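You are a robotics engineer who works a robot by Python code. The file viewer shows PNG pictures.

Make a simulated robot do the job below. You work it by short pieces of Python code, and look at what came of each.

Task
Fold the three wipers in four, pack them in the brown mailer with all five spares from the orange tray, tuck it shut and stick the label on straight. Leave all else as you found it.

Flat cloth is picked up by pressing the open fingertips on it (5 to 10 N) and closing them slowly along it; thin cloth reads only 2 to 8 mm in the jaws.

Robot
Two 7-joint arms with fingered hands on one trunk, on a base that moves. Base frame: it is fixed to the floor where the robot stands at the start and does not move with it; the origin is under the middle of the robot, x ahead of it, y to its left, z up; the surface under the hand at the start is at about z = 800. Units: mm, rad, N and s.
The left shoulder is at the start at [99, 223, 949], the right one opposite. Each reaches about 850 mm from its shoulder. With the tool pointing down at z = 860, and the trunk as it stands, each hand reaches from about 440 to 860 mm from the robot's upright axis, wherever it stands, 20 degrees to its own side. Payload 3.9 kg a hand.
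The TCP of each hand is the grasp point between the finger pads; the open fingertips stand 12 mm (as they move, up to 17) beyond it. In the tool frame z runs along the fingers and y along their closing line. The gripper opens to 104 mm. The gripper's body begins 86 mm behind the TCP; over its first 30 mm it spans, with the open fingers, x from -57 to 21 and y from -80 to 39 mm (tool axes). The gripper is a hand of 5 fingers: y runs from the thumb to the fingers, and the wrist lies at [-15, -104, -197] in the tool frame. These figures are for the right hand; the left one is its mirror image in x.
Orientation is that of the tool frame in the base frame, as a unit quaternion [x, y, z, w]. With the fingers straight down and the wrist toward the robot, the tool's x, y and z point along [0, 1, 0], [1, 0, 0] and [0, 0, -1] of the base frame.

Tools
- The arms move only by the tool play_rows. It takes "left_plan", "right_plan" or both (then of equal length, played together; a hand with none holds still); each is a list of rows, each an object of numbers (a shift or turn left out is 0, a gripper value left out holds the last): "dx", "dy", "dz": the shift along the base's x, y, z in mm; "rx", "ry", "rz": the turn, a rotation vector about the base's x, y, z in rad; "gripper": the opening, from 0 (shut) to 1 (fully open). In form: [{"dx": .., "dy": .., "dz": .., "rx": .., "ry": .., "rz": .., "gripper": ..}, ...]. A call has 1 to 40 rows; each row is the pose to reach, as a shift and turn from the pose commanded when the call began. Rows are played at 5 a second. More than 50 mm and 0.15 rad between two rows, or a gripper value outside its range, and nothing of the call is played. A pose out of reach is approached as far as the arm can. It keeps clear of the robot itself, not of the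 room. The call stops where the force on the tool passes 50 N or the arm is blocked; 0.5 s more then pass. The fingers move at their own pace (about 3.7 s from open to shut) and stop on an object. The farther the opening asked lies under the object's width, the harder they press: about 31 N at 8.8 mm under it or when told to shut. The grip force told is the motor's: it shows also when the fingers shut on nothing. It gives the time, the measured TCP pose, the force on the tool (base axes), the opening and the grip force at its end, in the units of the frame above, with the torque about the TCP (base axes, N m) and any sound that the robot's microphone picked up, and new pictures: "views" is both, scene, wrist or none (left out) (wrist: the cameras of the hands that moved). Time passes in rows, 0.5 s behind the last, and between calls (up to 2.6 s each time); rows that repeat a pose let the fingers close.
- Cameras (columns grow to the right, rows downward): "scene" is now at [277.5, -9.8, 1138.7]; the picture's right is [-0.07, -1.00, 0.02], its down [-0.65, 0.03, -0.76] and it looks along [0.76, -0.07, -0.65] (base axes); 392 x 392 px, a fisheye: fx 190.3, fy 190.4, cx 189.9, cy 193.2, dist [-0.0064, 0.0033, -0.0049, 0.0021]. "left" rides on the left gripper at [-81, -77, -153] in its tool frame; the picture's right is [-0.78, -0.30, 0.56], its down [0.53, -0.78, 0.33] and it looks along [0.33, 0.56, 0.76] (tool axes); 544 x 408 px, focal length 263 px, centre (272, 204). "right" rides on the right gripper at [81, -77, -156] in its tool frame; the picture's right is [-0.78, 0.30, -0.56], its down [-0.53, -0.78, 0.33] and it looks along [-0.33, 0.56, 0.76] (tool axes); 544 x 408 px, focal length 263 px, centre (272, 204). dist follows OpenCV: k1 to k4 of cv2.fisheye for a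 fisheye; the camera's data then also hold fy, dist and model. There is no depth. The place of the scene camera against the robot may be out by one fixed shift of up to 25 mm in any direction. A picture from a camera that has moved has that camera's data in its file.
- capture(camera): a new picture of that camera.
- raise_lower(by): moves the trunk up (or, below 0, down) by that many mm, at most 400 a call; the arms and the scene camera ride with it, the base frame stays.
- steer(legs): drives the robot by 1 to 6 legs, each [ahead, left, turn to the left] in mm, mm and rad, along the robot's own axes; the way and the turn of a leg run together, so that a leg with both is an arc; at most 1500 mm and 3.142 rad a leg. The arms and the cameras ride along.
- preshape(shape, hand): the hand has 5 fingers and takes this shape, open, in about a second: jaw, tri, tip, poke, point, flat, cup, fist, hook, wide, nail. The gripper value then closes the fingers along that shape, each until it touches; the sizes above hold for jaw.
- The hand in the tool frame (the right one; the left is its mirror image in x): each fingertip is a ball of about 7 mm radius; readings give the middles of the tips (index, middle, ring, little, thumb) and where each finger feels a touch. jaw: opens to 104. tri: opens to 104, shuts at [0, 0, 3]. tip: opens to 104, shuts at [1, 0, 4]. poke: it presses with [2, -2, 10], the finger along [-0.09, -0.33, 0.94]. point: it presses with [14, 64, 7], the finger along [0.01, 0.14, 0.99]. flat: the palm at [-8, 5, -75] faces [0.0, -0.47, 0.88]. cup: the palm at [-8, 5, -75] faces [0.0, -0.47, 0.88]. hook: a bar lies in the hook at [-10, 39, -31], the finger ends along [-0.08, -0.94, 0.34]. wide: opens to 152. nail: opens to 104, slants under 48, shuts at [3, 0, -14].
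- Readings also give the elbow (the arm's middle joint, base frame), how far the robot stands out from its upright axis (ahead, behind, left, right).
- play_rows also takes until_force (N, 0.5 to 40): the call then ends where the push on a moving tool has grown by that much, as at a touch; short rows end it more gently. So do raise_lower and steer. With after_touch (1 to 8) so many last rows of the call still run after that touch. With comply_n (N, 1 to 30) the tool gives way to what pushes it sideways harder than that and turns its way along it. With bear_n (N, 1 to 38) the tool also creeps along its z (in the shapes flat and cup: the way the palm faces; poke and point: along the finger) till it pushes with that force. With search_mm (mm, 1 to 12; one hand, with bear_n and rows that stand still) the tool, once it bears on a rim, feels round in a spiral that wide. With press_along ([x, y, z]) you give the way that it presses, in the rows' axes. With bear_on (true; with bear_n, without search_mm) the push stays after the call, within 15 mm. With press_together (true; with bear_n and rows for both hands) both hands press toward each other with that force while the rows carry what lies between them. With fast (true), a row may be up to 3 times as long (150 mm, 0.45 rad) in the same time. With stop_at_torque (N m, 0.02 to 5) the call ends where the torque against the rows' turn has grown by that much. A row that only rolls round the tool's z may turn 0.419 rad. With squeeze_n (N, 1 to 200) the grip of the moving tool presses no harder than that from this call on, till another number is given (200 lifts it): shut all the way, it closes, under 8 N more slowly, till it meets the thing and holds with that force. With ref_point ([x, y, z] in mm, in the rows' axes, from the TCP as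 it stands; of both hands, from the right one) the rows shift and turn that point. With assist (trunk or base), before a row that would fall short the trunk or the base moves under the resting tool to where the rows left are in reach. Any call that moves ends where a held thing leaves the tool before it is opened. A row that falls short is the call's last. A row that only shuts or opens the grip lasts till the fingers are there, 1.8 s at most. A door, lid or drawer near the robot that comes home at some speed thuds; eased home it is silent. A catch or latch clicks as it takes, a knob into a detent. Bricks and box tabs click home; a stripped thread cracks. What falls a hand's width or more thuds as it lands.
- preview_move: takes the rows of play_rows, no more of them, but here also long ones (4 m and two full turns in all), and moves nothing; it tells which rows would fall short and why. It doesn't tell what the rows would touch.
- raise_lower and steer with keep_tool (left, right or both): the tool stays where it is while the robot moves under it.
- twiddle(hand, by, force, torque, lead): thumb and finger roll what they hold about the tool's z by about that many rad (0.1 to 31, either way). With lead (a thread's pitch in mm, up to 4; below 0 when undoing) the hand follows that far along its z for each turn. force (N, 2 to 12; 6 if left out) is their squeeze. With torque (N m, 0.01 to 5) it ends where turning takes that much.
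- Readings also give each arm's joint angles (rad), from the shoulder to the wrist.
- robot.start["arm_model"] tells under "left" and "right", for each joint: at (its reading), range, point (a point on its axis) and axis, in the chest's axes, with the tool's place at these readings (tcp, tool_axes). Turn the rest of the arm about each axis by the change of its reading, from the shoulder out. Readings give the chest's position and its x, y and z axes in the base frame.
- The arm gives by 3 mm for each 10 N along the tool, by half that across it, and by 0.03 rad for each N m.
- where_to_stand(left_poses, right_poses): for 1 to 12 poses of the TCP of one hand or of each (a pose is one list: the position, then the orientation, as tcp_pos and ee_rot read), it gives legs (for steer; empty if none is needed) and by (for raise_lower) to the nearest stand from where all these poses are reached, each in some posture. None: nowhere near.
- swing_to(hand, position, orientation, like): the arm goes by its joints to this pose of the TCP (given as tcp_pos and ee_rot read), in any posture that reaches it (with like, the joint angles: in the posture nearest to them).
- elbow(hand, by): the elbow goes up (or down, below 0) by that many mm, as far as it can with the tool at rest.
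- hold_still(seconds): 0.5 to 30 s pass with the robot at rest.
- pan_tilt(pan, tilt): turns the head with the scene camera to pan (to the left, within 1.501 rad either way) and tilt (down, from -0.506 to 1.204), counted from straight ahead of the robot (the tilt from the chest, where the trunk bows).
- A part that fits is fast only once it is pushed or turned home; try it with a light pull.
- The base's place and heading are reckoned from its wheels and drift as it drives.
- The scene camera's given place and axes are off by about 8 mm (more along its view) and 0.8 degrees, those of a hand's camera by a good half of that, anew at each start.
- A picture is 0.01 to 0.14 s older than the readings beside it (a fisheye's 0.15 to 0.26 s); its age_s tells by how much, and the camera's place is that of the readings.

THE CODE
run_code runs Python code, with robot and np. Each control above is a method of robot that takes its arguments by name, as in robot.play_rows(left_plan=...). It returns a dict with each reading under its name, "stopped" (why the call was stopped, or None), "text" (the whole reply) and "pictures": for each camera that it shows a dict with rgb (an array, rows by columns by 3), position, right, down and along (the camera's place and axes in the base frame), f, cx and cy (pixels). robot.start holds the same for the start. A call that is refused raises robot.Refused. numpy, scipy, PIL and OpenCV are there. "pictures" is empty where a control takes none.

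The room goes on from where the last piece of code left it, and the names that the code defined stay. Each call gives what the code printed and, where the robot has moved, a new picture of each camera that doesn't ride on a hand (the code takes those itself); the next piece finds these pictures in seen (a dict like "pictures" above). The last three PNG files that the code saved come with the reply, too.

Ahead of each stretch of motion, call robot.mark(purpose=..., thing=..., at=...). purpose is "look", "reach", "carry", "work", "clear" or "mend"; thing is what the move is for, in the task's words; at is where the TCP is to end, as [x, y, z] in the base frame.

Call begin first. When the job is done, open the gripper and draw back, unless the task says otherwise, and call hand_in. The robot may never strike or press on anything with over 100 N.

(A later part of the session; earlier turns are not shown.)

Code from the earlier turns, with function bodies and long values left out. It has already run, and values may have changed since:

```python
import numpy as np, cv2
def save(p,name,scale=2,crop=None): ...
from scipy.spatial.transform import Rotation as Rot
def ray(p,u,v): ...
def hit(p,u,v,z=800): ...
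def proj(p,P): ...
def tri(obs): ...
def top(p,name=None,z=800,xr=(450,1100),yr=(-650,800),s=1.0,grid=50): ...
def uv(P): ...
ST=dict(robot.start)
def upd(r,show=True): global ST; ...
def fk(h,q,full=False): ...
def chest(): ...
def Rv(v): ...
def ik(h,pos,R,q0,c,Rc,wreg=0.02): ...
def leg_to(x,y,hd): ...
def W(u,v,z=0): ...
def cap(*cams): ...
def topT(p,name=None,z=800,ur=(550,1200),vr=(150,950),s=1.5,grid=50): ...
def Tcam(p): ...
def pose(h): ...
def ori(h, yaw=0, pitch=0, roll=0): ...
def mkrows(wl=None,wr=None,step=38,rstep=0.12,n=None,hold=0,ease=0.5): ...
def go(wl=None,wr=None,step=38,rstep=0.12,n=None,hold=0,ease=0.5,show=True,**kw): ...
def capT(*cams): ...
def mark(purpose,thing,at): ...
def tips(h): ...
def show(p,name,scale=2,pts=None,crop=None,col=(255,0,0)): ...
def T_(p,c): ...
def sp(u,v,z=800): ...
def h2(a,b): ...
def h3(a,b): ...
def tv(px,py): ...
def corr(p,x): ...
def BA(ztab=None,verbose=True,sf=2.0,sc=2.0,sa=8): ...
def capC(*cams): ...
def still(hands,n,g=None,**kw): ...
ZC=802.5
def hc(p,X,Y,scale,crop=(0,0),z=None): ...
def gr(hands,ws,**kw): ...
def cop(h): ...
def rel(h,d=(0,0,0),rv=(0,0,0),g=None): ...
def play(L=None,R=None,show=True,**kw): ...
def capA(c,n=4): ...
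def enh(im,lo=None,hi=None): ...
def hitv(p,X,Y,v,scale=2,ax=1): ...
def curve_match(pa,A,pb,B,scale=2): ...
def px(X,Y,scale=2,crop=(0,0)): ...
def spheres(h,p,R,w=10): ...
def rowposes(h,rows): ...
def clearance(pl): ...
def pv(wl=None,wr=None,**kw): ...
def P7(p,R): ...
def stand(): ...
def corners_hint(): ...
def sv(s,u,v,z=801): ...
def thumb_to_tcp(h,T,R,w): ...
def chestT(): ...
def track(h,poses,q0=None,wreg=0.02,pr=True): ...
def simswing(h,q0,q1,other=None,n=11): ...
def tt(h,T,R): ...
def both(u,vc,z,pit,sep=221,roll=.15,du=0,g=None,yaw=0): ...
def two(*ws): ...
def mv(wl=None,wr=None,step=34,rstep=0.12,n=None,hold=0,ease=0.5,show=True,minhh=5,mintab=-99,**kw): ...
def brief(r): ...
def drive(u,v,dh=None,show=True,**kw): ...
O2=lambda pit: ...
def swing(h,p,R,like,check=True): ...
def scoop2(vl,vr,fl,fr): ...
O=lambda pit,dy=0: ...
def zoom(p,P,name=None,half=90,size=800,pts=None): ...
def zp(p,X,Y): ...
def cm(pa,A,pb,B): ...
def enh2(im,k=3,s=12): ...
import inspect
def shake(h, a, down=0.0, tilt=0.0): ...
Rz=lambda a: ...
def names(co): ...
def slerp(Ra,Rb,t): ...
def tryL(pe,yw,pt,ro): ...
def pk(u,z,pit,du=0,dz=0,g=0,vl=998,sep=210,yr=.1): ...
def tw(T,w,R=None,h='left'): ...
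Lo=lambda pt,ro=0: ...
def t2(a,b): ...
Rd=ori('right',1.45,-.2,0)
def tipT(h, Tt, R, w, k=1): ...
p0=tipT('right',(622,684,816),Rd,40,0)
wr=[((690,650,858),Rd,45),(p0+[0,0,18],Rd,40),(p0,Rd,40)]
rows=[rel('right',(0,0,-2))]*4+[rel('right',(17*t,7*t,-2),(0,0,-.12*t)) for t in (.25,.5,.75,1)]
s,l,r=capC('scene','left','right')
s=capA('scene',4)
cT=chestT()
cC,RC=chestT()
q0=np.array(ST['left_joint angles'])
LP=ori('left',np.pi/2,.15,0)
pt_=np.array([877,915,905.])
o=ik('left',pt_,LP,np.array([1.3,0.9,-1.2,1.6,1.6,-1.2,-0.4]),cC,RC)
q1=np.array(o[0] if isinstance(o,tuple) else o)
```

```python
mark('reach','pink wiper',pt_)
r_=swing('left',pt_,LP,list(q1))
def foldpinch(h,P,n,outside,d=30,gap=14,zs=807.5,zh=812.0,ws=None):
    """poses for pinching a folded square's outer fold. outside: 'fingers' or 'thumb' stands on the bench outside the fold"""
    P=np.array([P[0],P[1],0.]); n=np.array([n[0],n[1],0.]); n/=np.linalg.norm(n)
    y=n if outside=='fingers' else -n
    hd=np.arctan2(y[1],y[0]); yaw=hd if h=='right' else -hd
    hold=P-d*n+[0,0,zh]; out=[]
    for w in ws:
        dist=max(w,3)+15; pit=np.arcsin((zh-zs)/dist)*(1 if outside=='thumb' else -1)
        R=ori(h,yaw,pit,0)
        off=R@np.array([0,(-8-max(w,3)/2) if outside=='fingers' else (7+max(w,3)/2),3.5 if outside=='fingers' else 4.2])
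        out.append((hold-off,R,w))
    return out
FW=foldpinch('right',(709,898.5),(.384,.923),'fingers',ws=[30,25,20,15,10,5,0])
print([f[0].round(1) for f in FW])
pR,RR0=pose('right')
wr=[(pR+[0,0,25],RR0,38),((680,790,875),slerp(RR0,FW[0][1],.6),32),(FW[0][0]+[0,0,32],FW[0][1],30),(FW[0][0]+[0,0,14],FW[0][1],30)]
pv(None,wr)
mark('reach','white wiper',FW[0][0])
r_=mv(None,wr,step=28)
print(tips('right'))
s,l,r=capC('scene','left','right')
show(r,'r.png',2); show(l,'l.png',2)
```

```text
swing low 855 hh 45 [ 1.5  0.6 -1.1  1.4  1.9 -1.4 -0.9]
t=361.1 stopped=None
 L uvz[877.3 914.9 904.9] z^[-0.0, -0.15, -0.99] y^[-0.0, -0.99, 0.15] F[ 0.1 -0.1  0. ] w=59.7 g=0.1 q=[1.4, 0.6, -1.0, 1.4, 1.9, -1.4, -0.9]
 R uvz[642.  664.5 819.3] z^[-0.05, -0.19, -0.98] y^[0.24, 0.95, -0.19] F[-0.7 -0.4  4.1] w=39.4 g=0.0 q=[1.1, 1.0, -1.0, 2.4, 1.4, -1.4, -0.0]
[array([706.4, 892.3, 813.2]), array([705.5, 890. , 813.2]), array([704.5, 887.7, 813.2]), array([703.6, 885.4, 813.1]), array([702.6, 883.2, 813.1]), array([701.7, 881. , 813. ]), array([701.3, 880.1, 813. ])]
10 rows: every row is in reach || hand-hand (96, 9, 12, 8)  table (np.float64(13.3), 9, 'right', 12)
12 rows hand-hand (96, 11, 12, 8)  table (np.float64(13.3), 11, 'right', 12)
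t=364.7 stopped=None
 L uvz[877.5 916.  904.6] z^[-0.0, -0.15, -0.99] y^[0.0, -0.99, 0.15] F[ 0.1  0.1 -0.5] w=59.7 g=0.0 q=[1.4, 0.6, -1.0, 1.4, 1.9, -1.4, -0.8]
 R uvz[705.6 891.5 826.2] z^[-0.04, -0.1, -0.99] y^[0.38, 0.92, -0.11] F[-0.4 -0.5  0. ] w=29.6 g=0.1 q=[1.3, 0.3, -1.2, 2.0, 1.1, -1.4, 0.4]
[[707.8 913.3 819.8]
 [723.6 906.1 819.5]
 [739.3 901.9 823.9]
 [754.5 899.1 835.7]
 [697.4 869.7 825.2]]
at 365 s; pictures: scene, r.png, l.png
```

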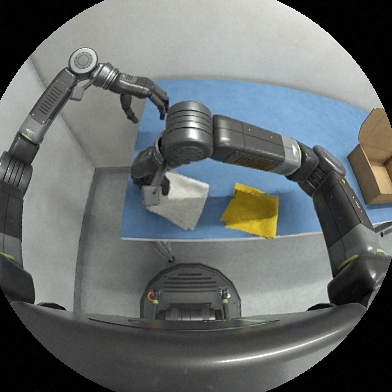

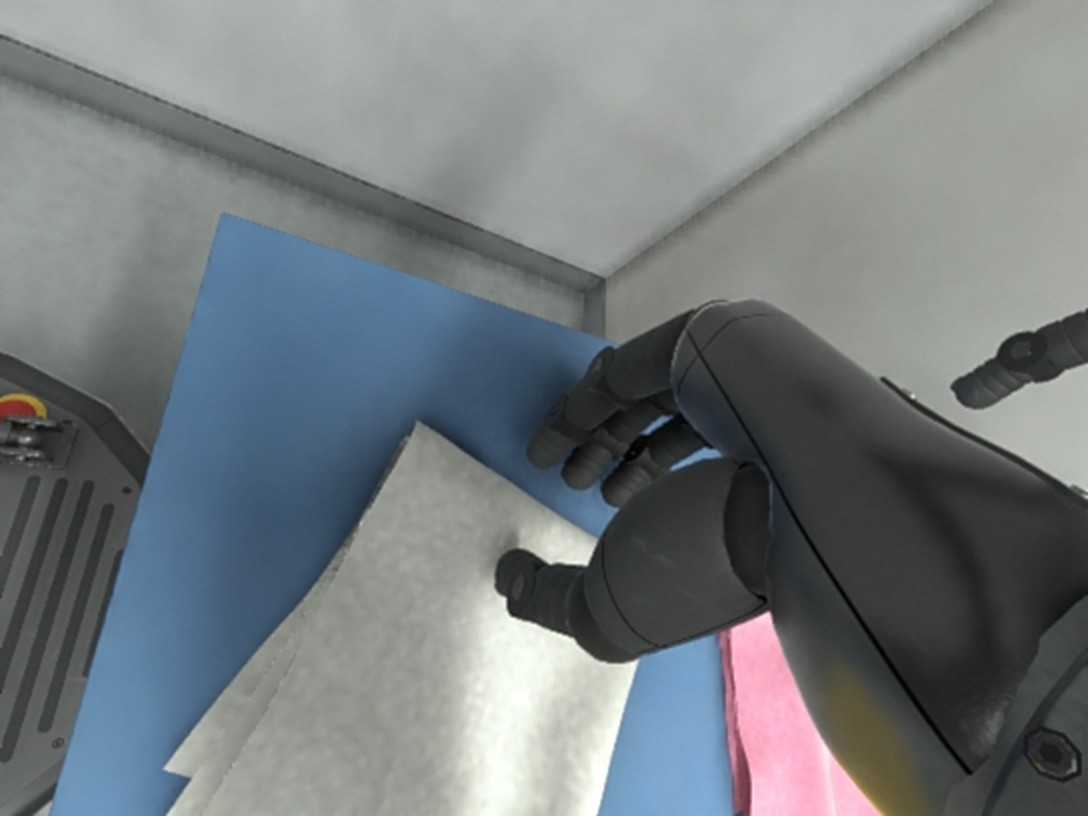

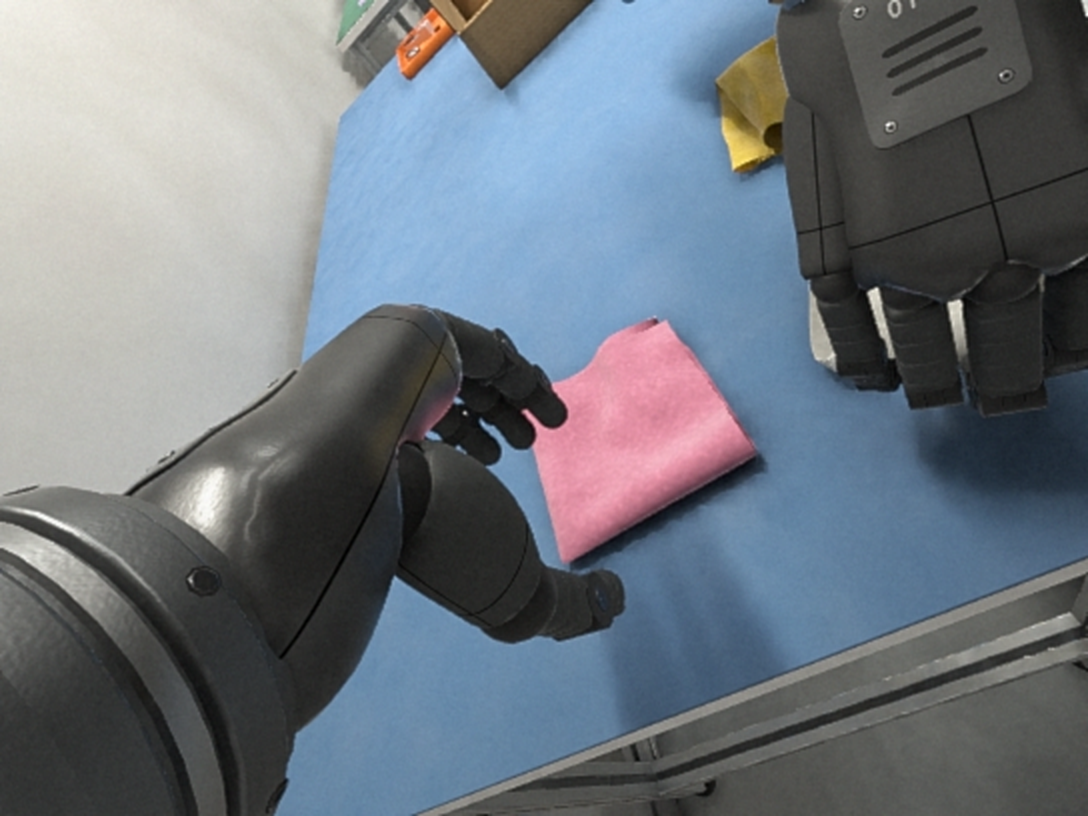

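```python
mark('reach','white wiper',FW[-1][0])
r_=mv(None,[(FW[0][0]+[0,0,1.5],FW[0][1],30)],step=6)
print(tips('right'))
r=capC('right'); zoom(r,np.array([700,885,812.]),'z0.png',half=70)
```

```text
3 rows hand-hand (97, 1, 12, 8)  table (np.float64(0.8), 2, 'right', 12)
t=365.8 stopped=None
 L uvz[877.4 916.  905. ] z^[-0.0, -0.15, -0.99] y^[-0.0, -0.99, 0.15] F[ 0.1  0.1 -0.2] w=59.7 g=0.1 q=[1.4, 0.6, -1.0, 1.4, 1.9, -1.4, -0.8]
 R uvz[706.9 891.8 815.3] z^[-0.04, -0.09, -1.0] y^[0.38, 0.92, -0.1] F[0.  0.4 2.4] w=29.6 g=0.1 q=[1.3, 0.3, -1.3, 2.0, 1.0, -1.4, 0.4]
  > right_touch: [[10.1, 23.0, 11.9], -, -, -, -]
[[709.2 913.6 809.1]
 [725.  906.3 808.7]
 [740.7 902.  813. ]
 [755.8 898.9 824.8]
 [698.4 870.1 814.1]]
at 366 s; pictures: scene, z0.png
```

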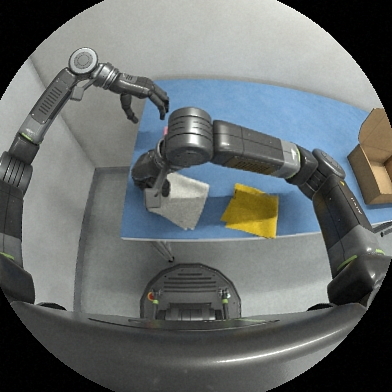

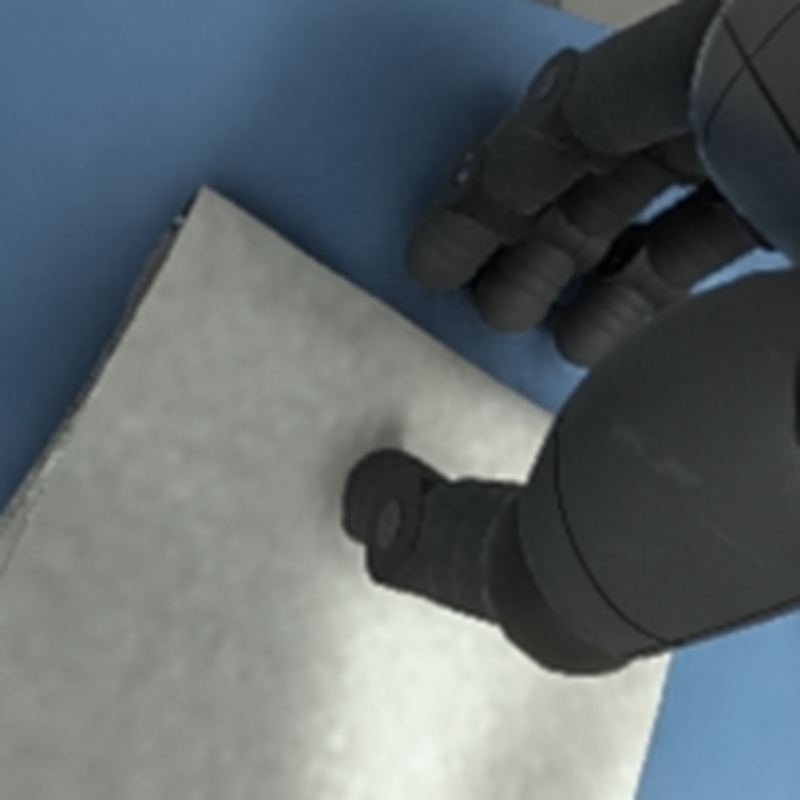

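```python
def pinchrows(h,F,dz=0.8,extra=3):
    rows=[]
    for p,R,w in F[1:]+[F[-1]]*extra:
        rv=Rot.from_matrix(R@F[0][1].T).as_rotvec()
        rows.append(rel(h,p-F[0][0]+[0,0,dz],rv,g=w))
    return rows
r_=play(None,pinchrows('right',FW),squeeze_n=15)
print(tips('right'))
r=capC('right'); zoom(r,np.array([700,885,812.]),'z0.png',half=70); show(r,'r.png',2)
```

```text
t=367.7 stopped=None
 L uvz[877.4 916.  904.6] z^[-0.0, -0.15, -0.99] y^[0.0, -0.99, 0.15] F[ 0.1  0.  -0.3] w=59.7 g=0.1 q=[1.4, 0.6, -1.0, 1.4, 1.9, -1.4, -0.8]
 R uvz[702.1 879.7 816. ] z^[-0.1, -0.23, -0.97] y^[0.37, 0.89, -0.25] F[-0.4  0.2  2.2] w=13.3 g=14.8 q=[1.4, 0.2, -1.3, 1.9, 1.1, -1.5, 0.4]
  > left_mean force: [0.05, 0.05, -0.29]
  > right_mean force: [-0.18, 0.23, 2.06]
[[702.  892.4 810.1]
 [716.8 886.1 810.9]
 [730.5 878.2 813.7]
 [746.3 875.3 824.2]
 [700.2 877.4 817. ]]
at 368 s; pictures: scene, z0.png, r.png
```

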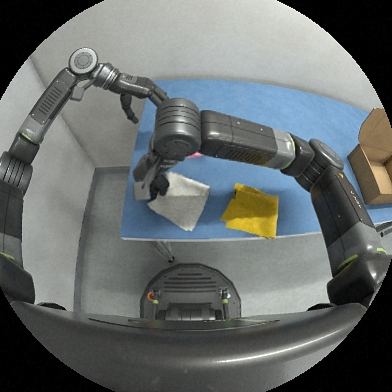

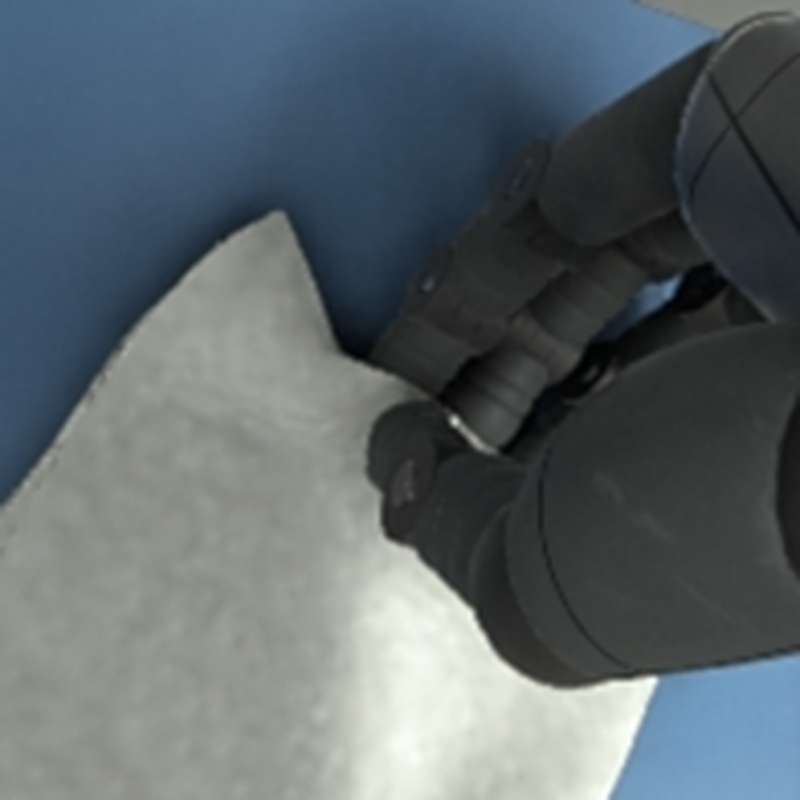

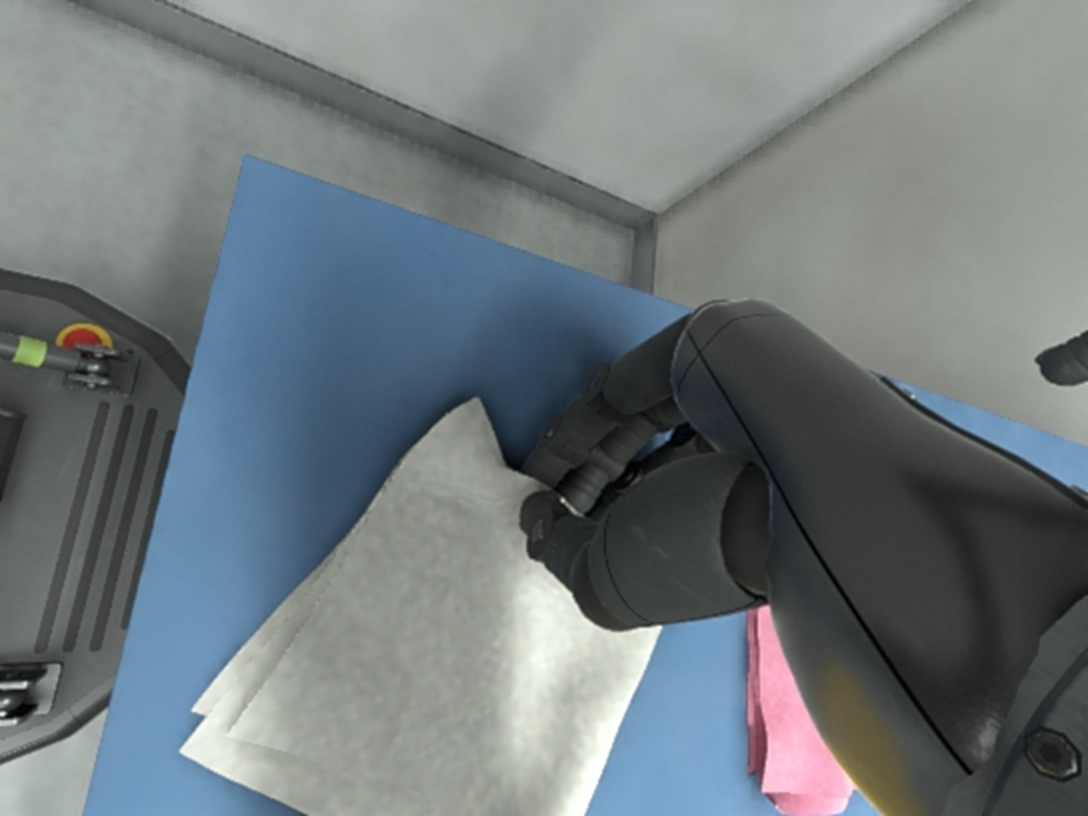

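```python
pR,RR0=pose('right'); nW=np.array([.384,.923,0])
RH=ori('right',1.3,0,0)
wr=[(pR+[0,0,6],RR0,0),(pR+[0,0,35]-nW*8,RR0,0),(pR+[0,0,85]-nW*40,slerp(RR0,RH,.5),0),(pR+[0,0,150]-nW*95,RH,0)]
mark('carry','white wiper',wr[-1][0])
r_=mv(None,wr,step=15,squeeze_n=200)
s,l,r=capC('scene','left','right')
show(r,'r.png',2); show(l,'l.png',2); show(s,'s.png',4,crop=(110,70,310,270))
```

```text
14 rows hand-hand (96, 1, 12, 8)  table (np.float64(10.4), 0, 'right', 13)
t=371.0 stopped=None
 L uvz[877.5 915.4 904.6] z^[-0.0, -0.15, -0.99] y^[0.0, -0.99, 0.15] F[ 0.2  0.  -0.3] w=59.7 g=0.1 q=[1.4, 0.6, -1.0, 1.4, 1.9, -1.4, -0.8]
 R uvz[665.4 791.3 965.2] z^[-0.0, -0.0, -1.0] y^[0.27, 0.96, -0.0] F[ 0.  -0.3 -0.2] w=2.6 g=31.0 q=[1.5, 0.5, -0.9, 2.3, 1.5, -1.5, 0.3]
at 371 s; pictures: scene, r.png, l.png, s.png
```

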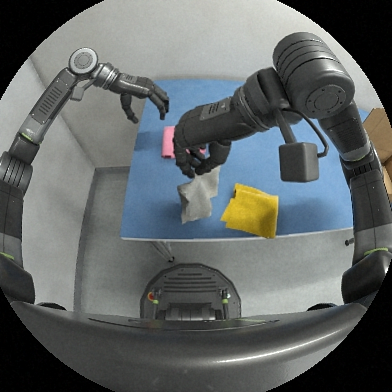

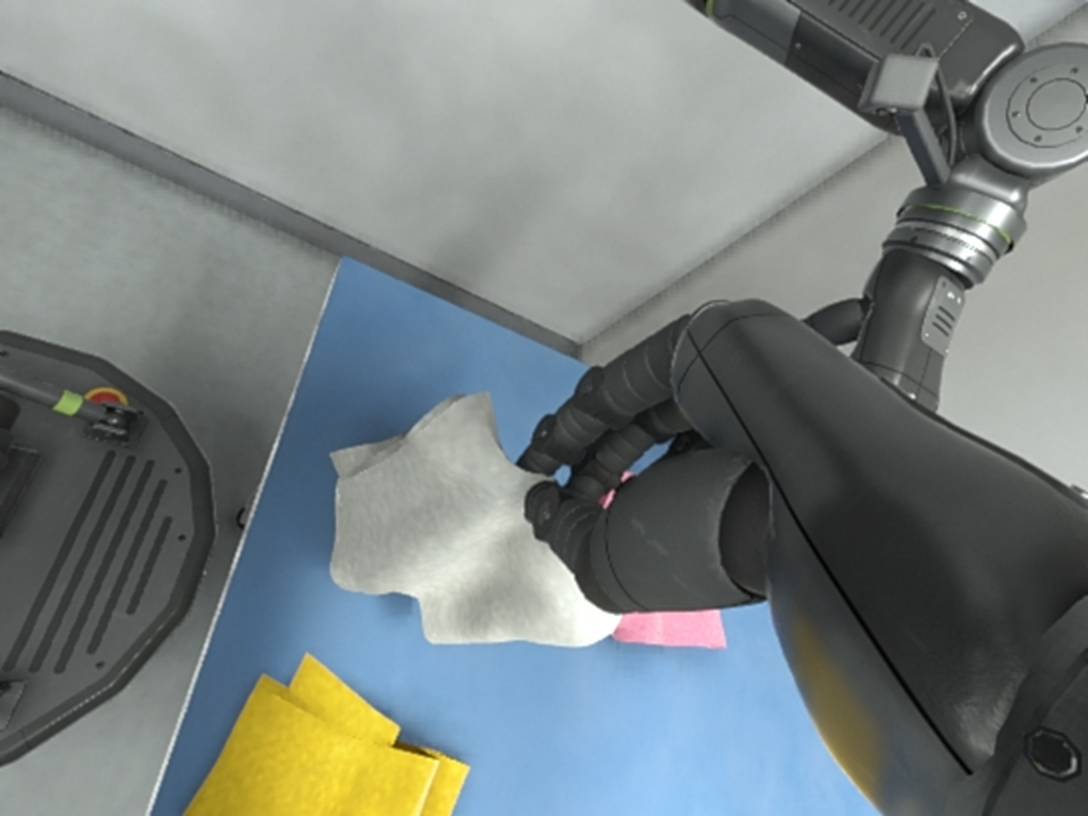

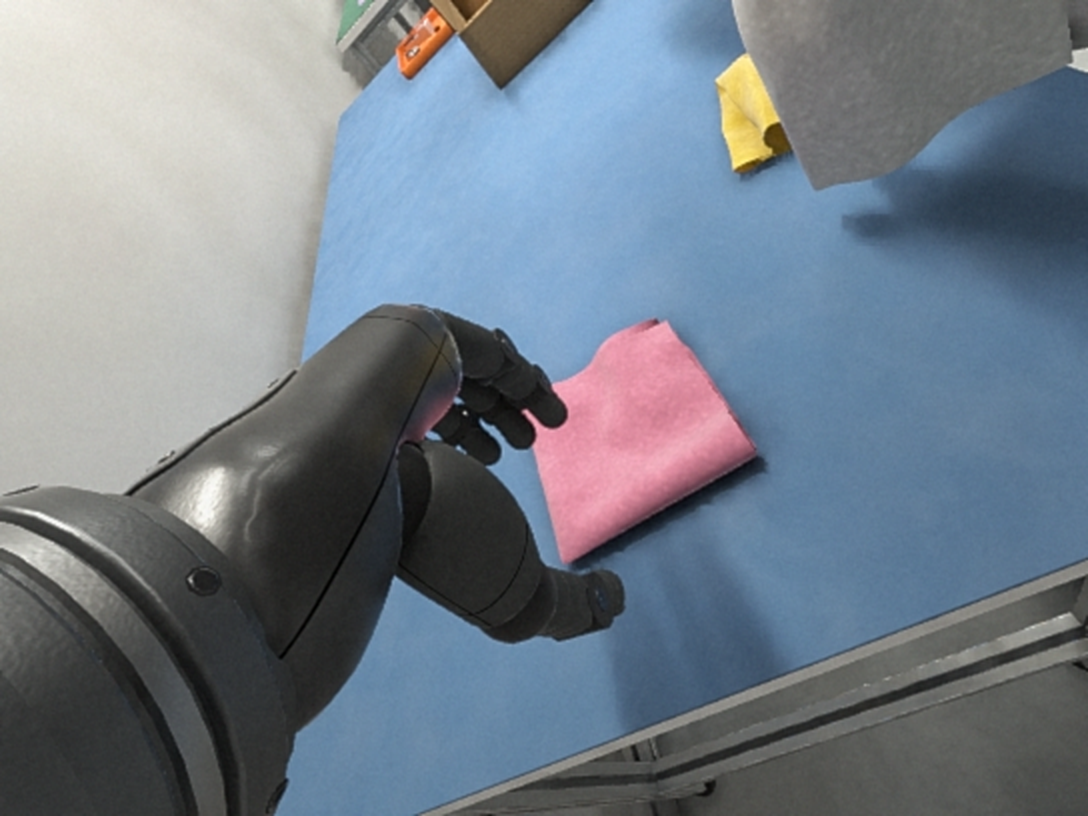

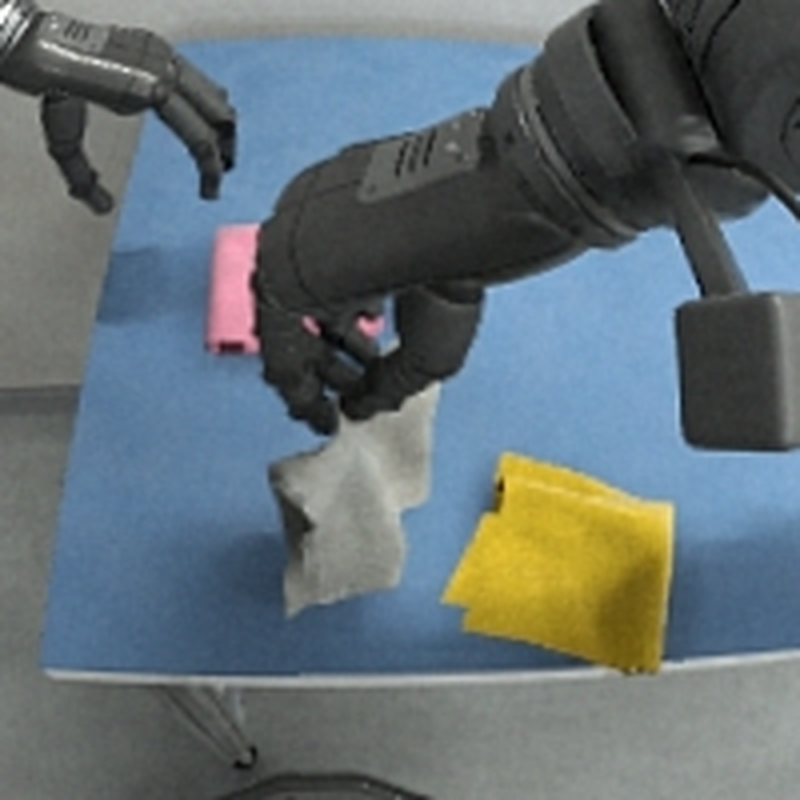

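```python
print(hit(l,757/2,452/2,808),hit(l,565/2,561/2,808),hit(l,660/2,510/2,806))
FP=foldpinch('left',(877,889.5),(0.0,1.0),'thumb',zs=809,zh=813.5,ws=[30,25,20,15,10,5,0])
print([f[0].round(1) for f in FP])
RH=ori('right',np.pi/2,0.05,0)
wl=[(FP[0][0]+[0,4,40],FP[0][1],34),(FP[0][0]+[0,0,12],FP[0][1],30),(FP[0][0]+[0,0,1],FP[0][1],30)]
wr=[((720,700,985),ori('right',1.45,.03,0),0),((765,635,1000),RH,0),((775,620,1003),RH,0)]
pv(wl,wr)
mark('reach','pink wiper',FP[0][0])
r_=mv(wl,wr,step=17)
print(tips('left'))
l=capC('left'); zoom(l,np.array([877,880,812.]),'z0.png',half=70)
```

```text
[812.3 887.1 808. ] [935.5 888.6 808. ] [871.5 888.2 806. ]
[array([877. , 881.8, 815.5]), array([877. , 879.3, 815.5]), array([877. , 876.9, 815.5]), array([877. , 874.5, 815.5]), array([877. , 872.1, 815.5]), array([877. , 869.7, 815.5]), array([877. , 868.8, 815.4])]
6 rows: every row is in reach || hand-hand (171, 0, 7, 11)  table (np.float64(2.1), 5, 'left', 16)
14 rows hand-hand (171, 2, 7, 11)  table (np.float64(2.1), 13, 'left', 16)
t=376.0 stopped=None
 L uvz[876.3 881.4 816.7] z^[0.01, -0.1, -1.0] y^[-0.0, -1.0, 0.1] F[-0.2  0.1  0. ] w=29.9 g=0.0 q=[1.3, 0.5, -1.1, 1.4, 1.7, -1.2, -0.9]
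 R uvz[ 775.2  620.6 1002.4] z^[-0.0, 0.06, -1.0] y^[0.0, 1.0, 0.06] F[ 0.  -0.2  0. ] w=2.6 g=30.9 q=[1.4, 0.8, -0.6, 1.8, 1.9, -1.7, -0.6]
[[870.  859.1 814.7]
 [887.6 859.4 815.2]
 [903.9 858.2 817.6]
 [918.5 857.6 831.2]
 [875.9 903.9 810.9]]
at 376 s; pictures: scene, z0.png
```

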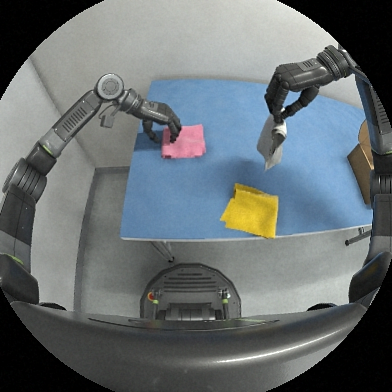

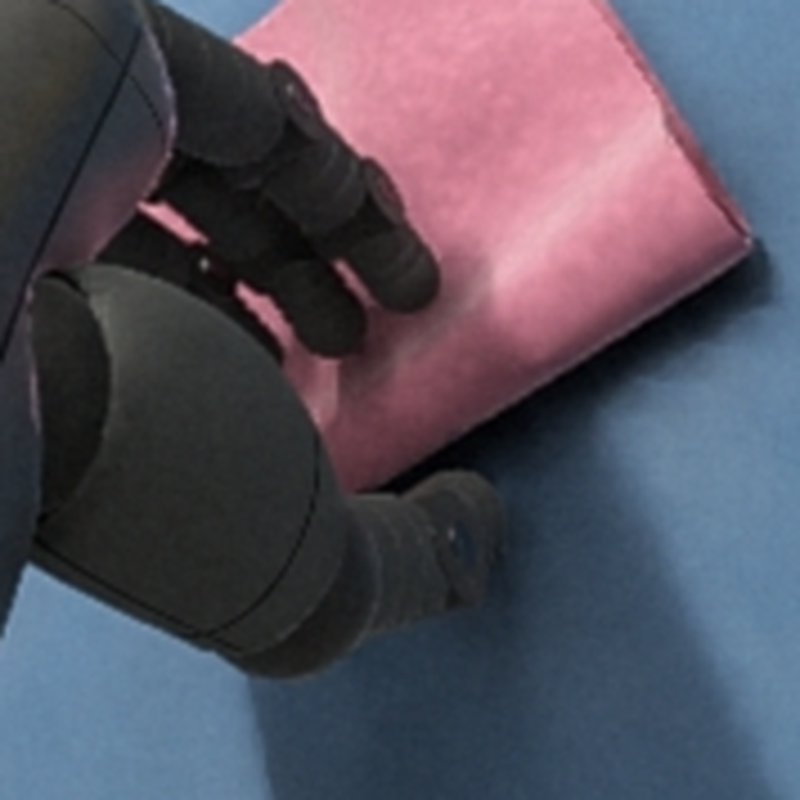

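```python
mark('reach','pink wiper',FP[-1][0])
r_=play(pinchrows('left',FP,dz=-1.2),None)
print(tips('left'))
l=capC('left'); zoom(l,np.array([877,875,812.]),'z0.png',half=70)
```

```text
t=378.5 stopped=None
 L uvz[876.5 868.1 817.1] z^[0.0, -0.25, -0.97] y^[-0.0, -0.97, 0.25] F[-0.4  0.4  3. ] w=0.0 g=31.2 q=[1.3, 0.5, -1.0, 1.4, 1.8, -1.2, -1.0]
 R uvz[ 774.8  621.  1002.4] z^[-0.0, 0.06, -1.0] y^[0.0, 1.0, 0.06] F[ 0.1 -0.2  0. ] w=2.6 g=31.2 q=[1.4, 0.8, -0.6, 1.8, 1.9, -1.7, -0.6]
  > left_mean force: [-0.37, 0.61, 1.86]
  > right_mean force: [0.07, -0.28, 0.02]
[[869.6 865.2 813.7]
 [888.5 869.  813. ]
 [904.2 869.3 817. ]
 [918.1 870.1 830.2]
 [875.9 875.4 811.6]]
at 379 s; pictures: scene, z0.png
```

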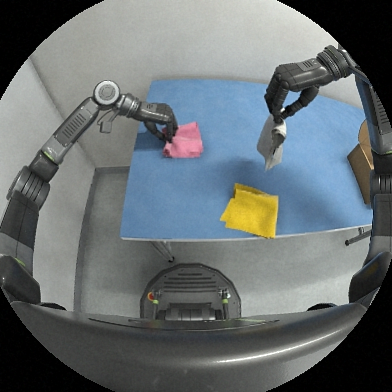

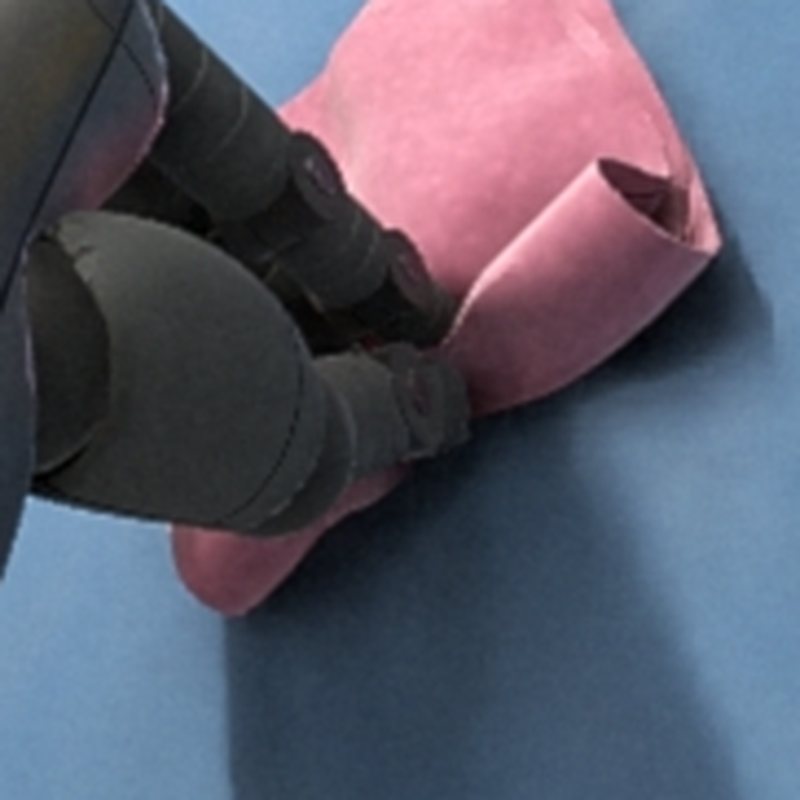

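```python
l=capA('left',6); s=capA('scene',8)
tr=tips('right'); tl=tips('left')
print(np.linalg.norm(tr[0]-tr[4]),np.linalg.norm(tr[1]-tr[4]),np.linalg.norm(tl[0]-tl[4]),np.linalg.norm(tl[1]-tl[4]))
show(dict(l,rgb=enh2(l['rgb'],2,8)),'l.png',10,crop=(275,185,375,275))
zoom(s,np.array([850,860,815.]),'zs.png',half=75)
print({k:ST[k] for k in ST if 'touch' in k})
```

```text
13.321035995747465 13.233669181296683 12.169634341261037 14.180973168298399
{'left_touch': [None, [15.1, 31.3, 12.1], None, None, None], 'right_touch': [[10.1, 23.0, 11.9], None, None, None, None]}
at 379 s; pictures: l.png, zs.png
```

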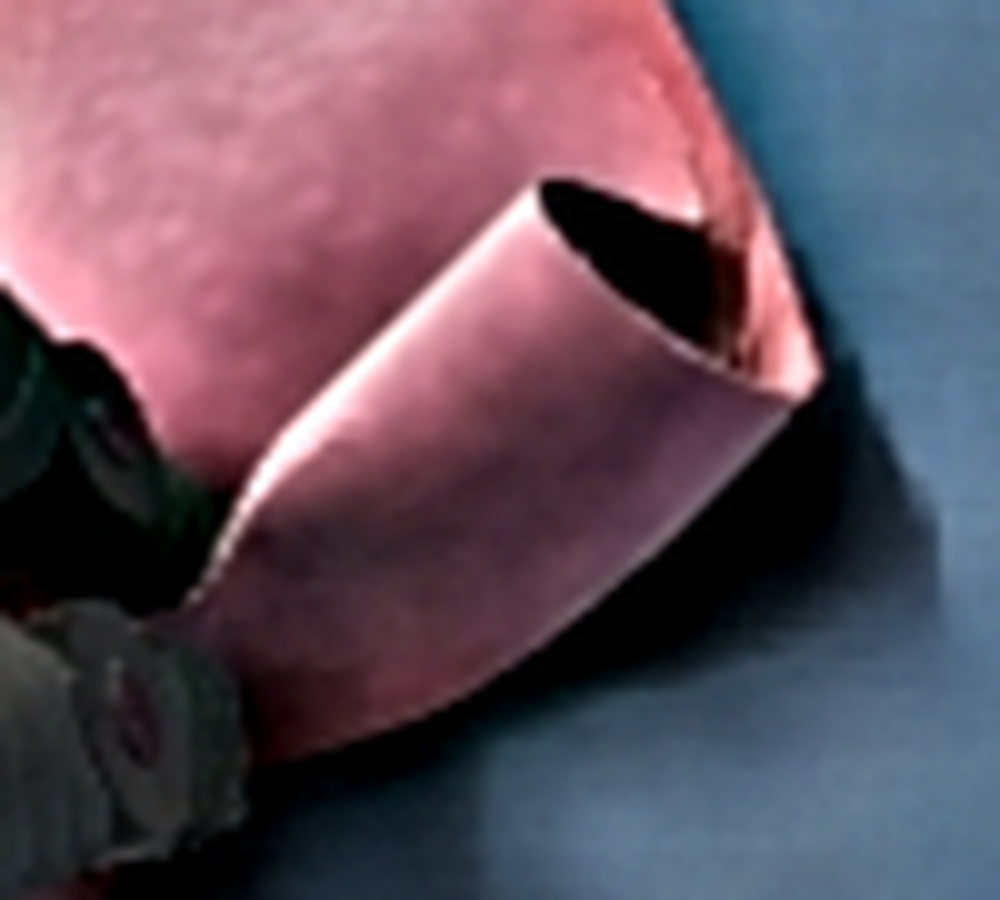

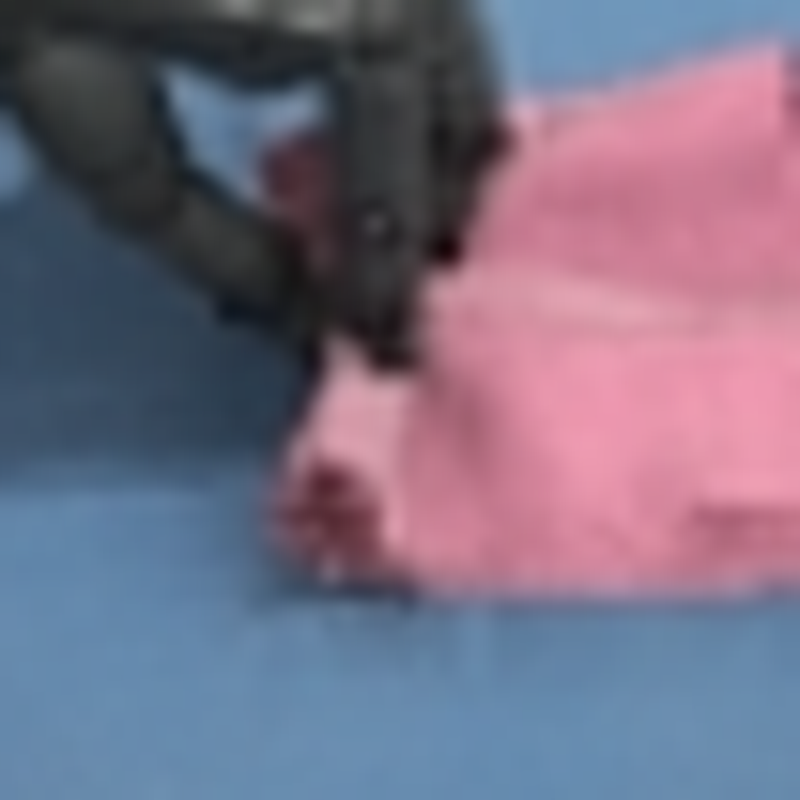

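```python
pL,RL0=pose('left')
LH=ori('left',np.pi/2,0.05,0)
wl=[(pL+[0,0,6],RL0,0),(pL+[0,-8,35],RL0,0),(pL+[0,-38,85],slerp(RL0,LH,.5),0),(pL+[-12,-60,150],LH,0)]
pv(wl,None)
mark('carry','pink wiper',wl[-1][0])
r_=mv(wl,None,step=15)
s,l,r=capC('scene','left','right')
show(r,'r.png',2); show(l,'l.png',2); show(s,'s.png',4,crop=(110,40,310,240))
```

```text
5 rows: every row is in reach || hand-hand (133, 4, 7, 8)  table (np.float64(22.1), 0, 'left', 16)
13 rows hand-hand (133, 12, 7, 8)  table (np.float64(10.9), 0, 'left', 16)
t=381.7 stopped=None
 L uvz[864.6 807.6 965.8] z^[-0.0, -0.05, -1.0] y^[0.0, -1.0, 0.05] F[-0.2  0.2 -0.2] w=0.0 g=31.3 q=[1.6, 0.4, -1.1, 1.4, 1.8, -1.4, -0.6]
 R uvz[ 775.   620.6 1002.3] z^[-0.0, 0.06, -1.0] y^[0.0, 1.0, 0.06] F[ 0.  -0.2  0. ] w=2.6 g=31.5 q=[1.4, 0.8, -0.6, 1.8, 1.9, -1.7, -0.6]
at 382 s; pictures: scene, r.png, l.png, s.png
```

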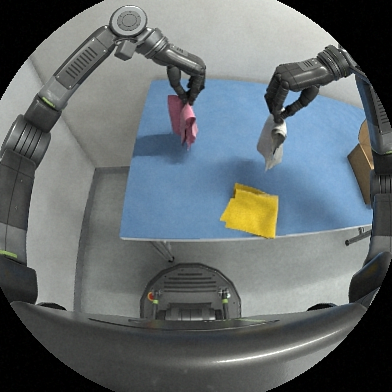

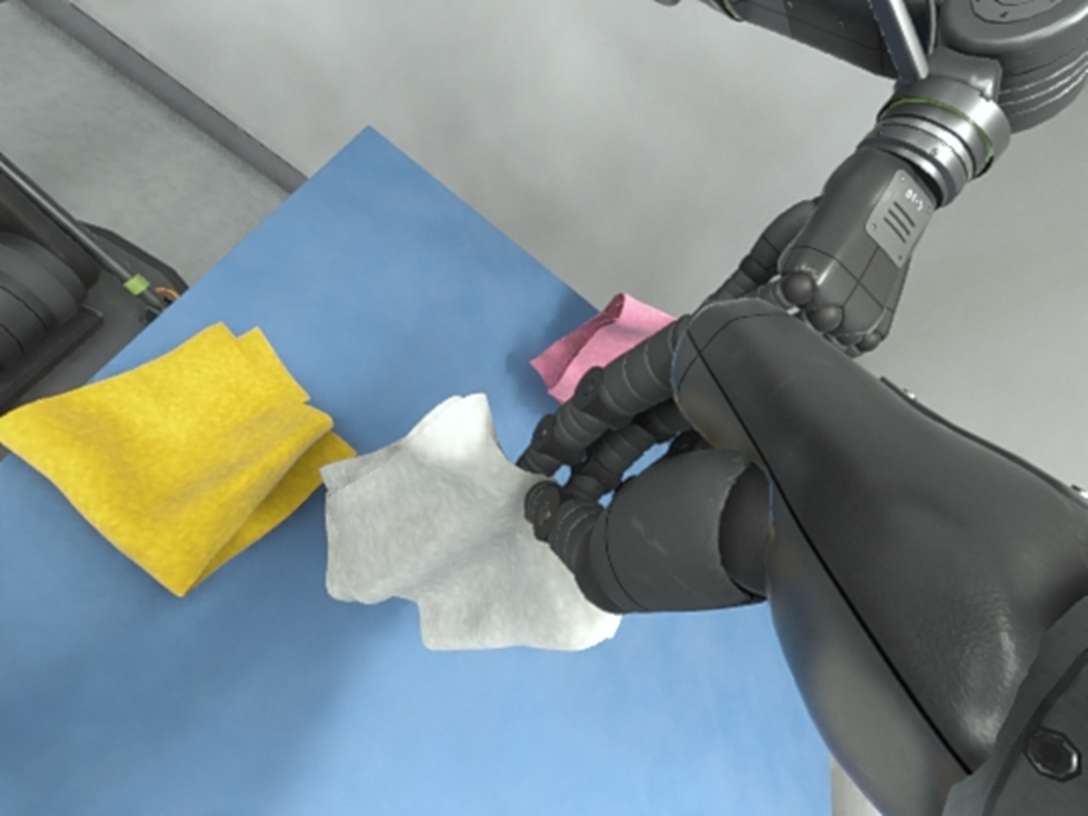

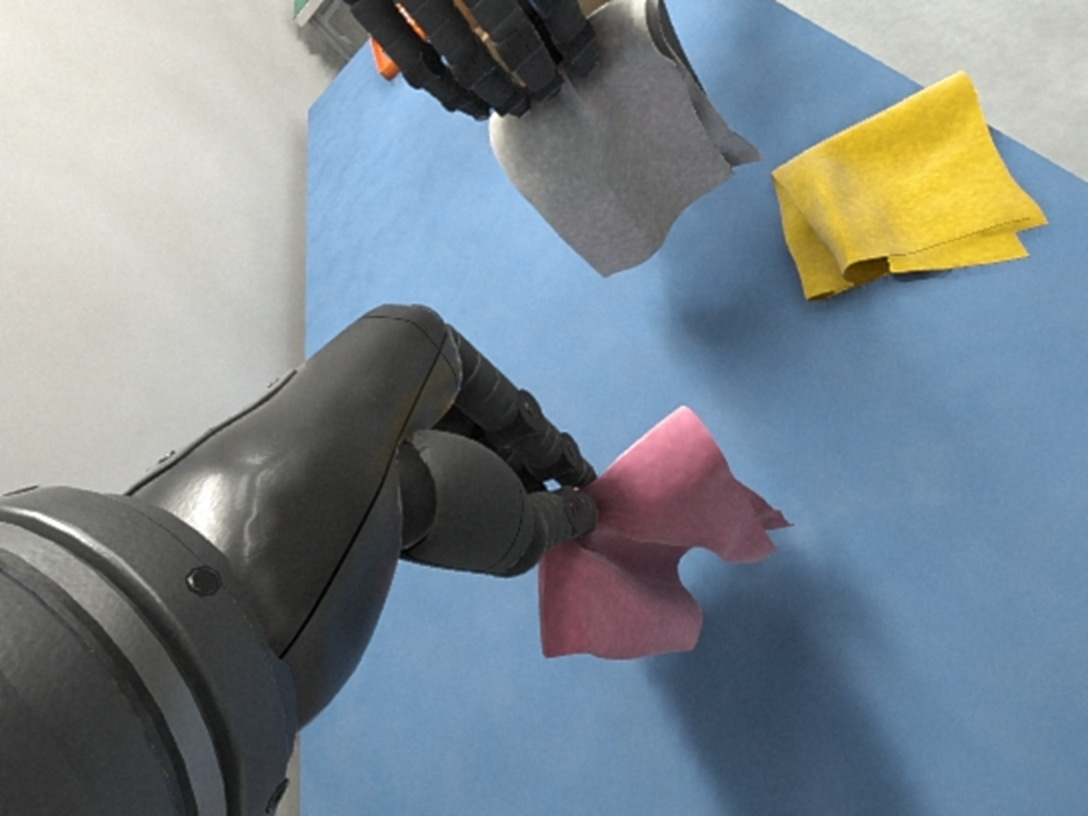

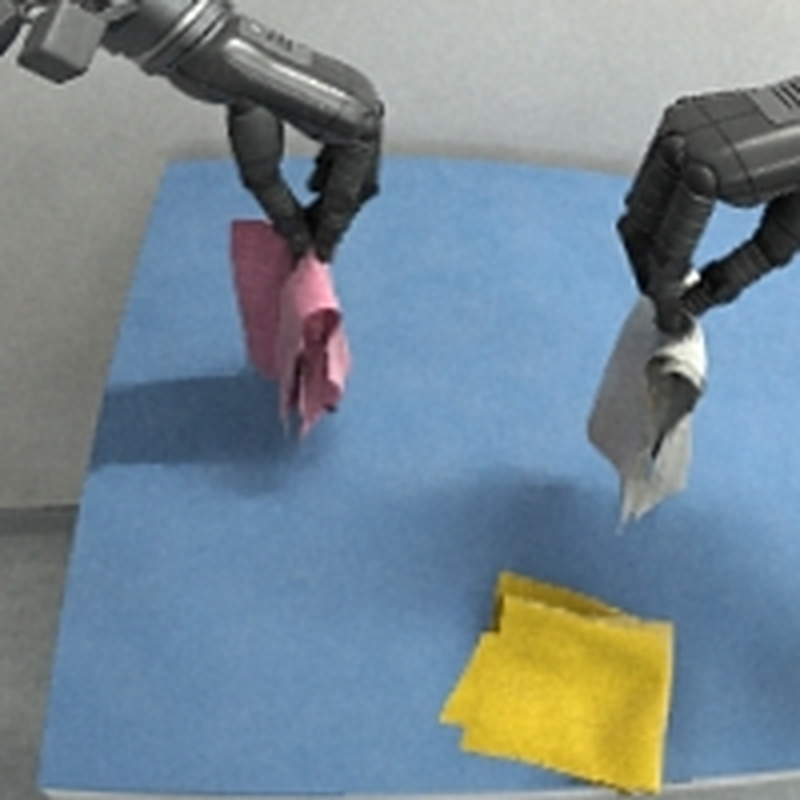

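```python
mark('carry','white and pink wipers',(746,309,1002))
r_=drive(302,500)
r_=robot.pan_tilt(pan=-0.6,tilt=0.6); upd(r_,False)
s,l,r=capC('scene','left','right'); s=capA('scene',6)
show(s,'s.png',2.5); show(l,'l.png',2); show(r,'r.png',2)
```

```text
t=384.8 stopped=None
 L uvz[834.2 497.2 965.7] z^[-0.0, -0.05, -1.0] y^[0.0, -1.0, 0.05] F[-0.4 -0.2 -0.3] w=0.0 g=31.3 q=[1.6, 0.4, -1.1, 1.4, 1.8, -1.4, -0.6]
 R uvz[ 745.   310.  1002.2] z^[-0.0, 0.06, -1.0] y^[0.0, 1.0, 0.06] F[ 0.  -0.3  0. ] w=2.6 g=31.0 q=[1.4, 0.8, -0.6, 1.8, 1.9, -1.7, -0.6]
stand (array([304. , 500.9,   0. ]), 0.0040000000000000036)
at 387 s; pictures: scene, s.png, l.png, r.png
```

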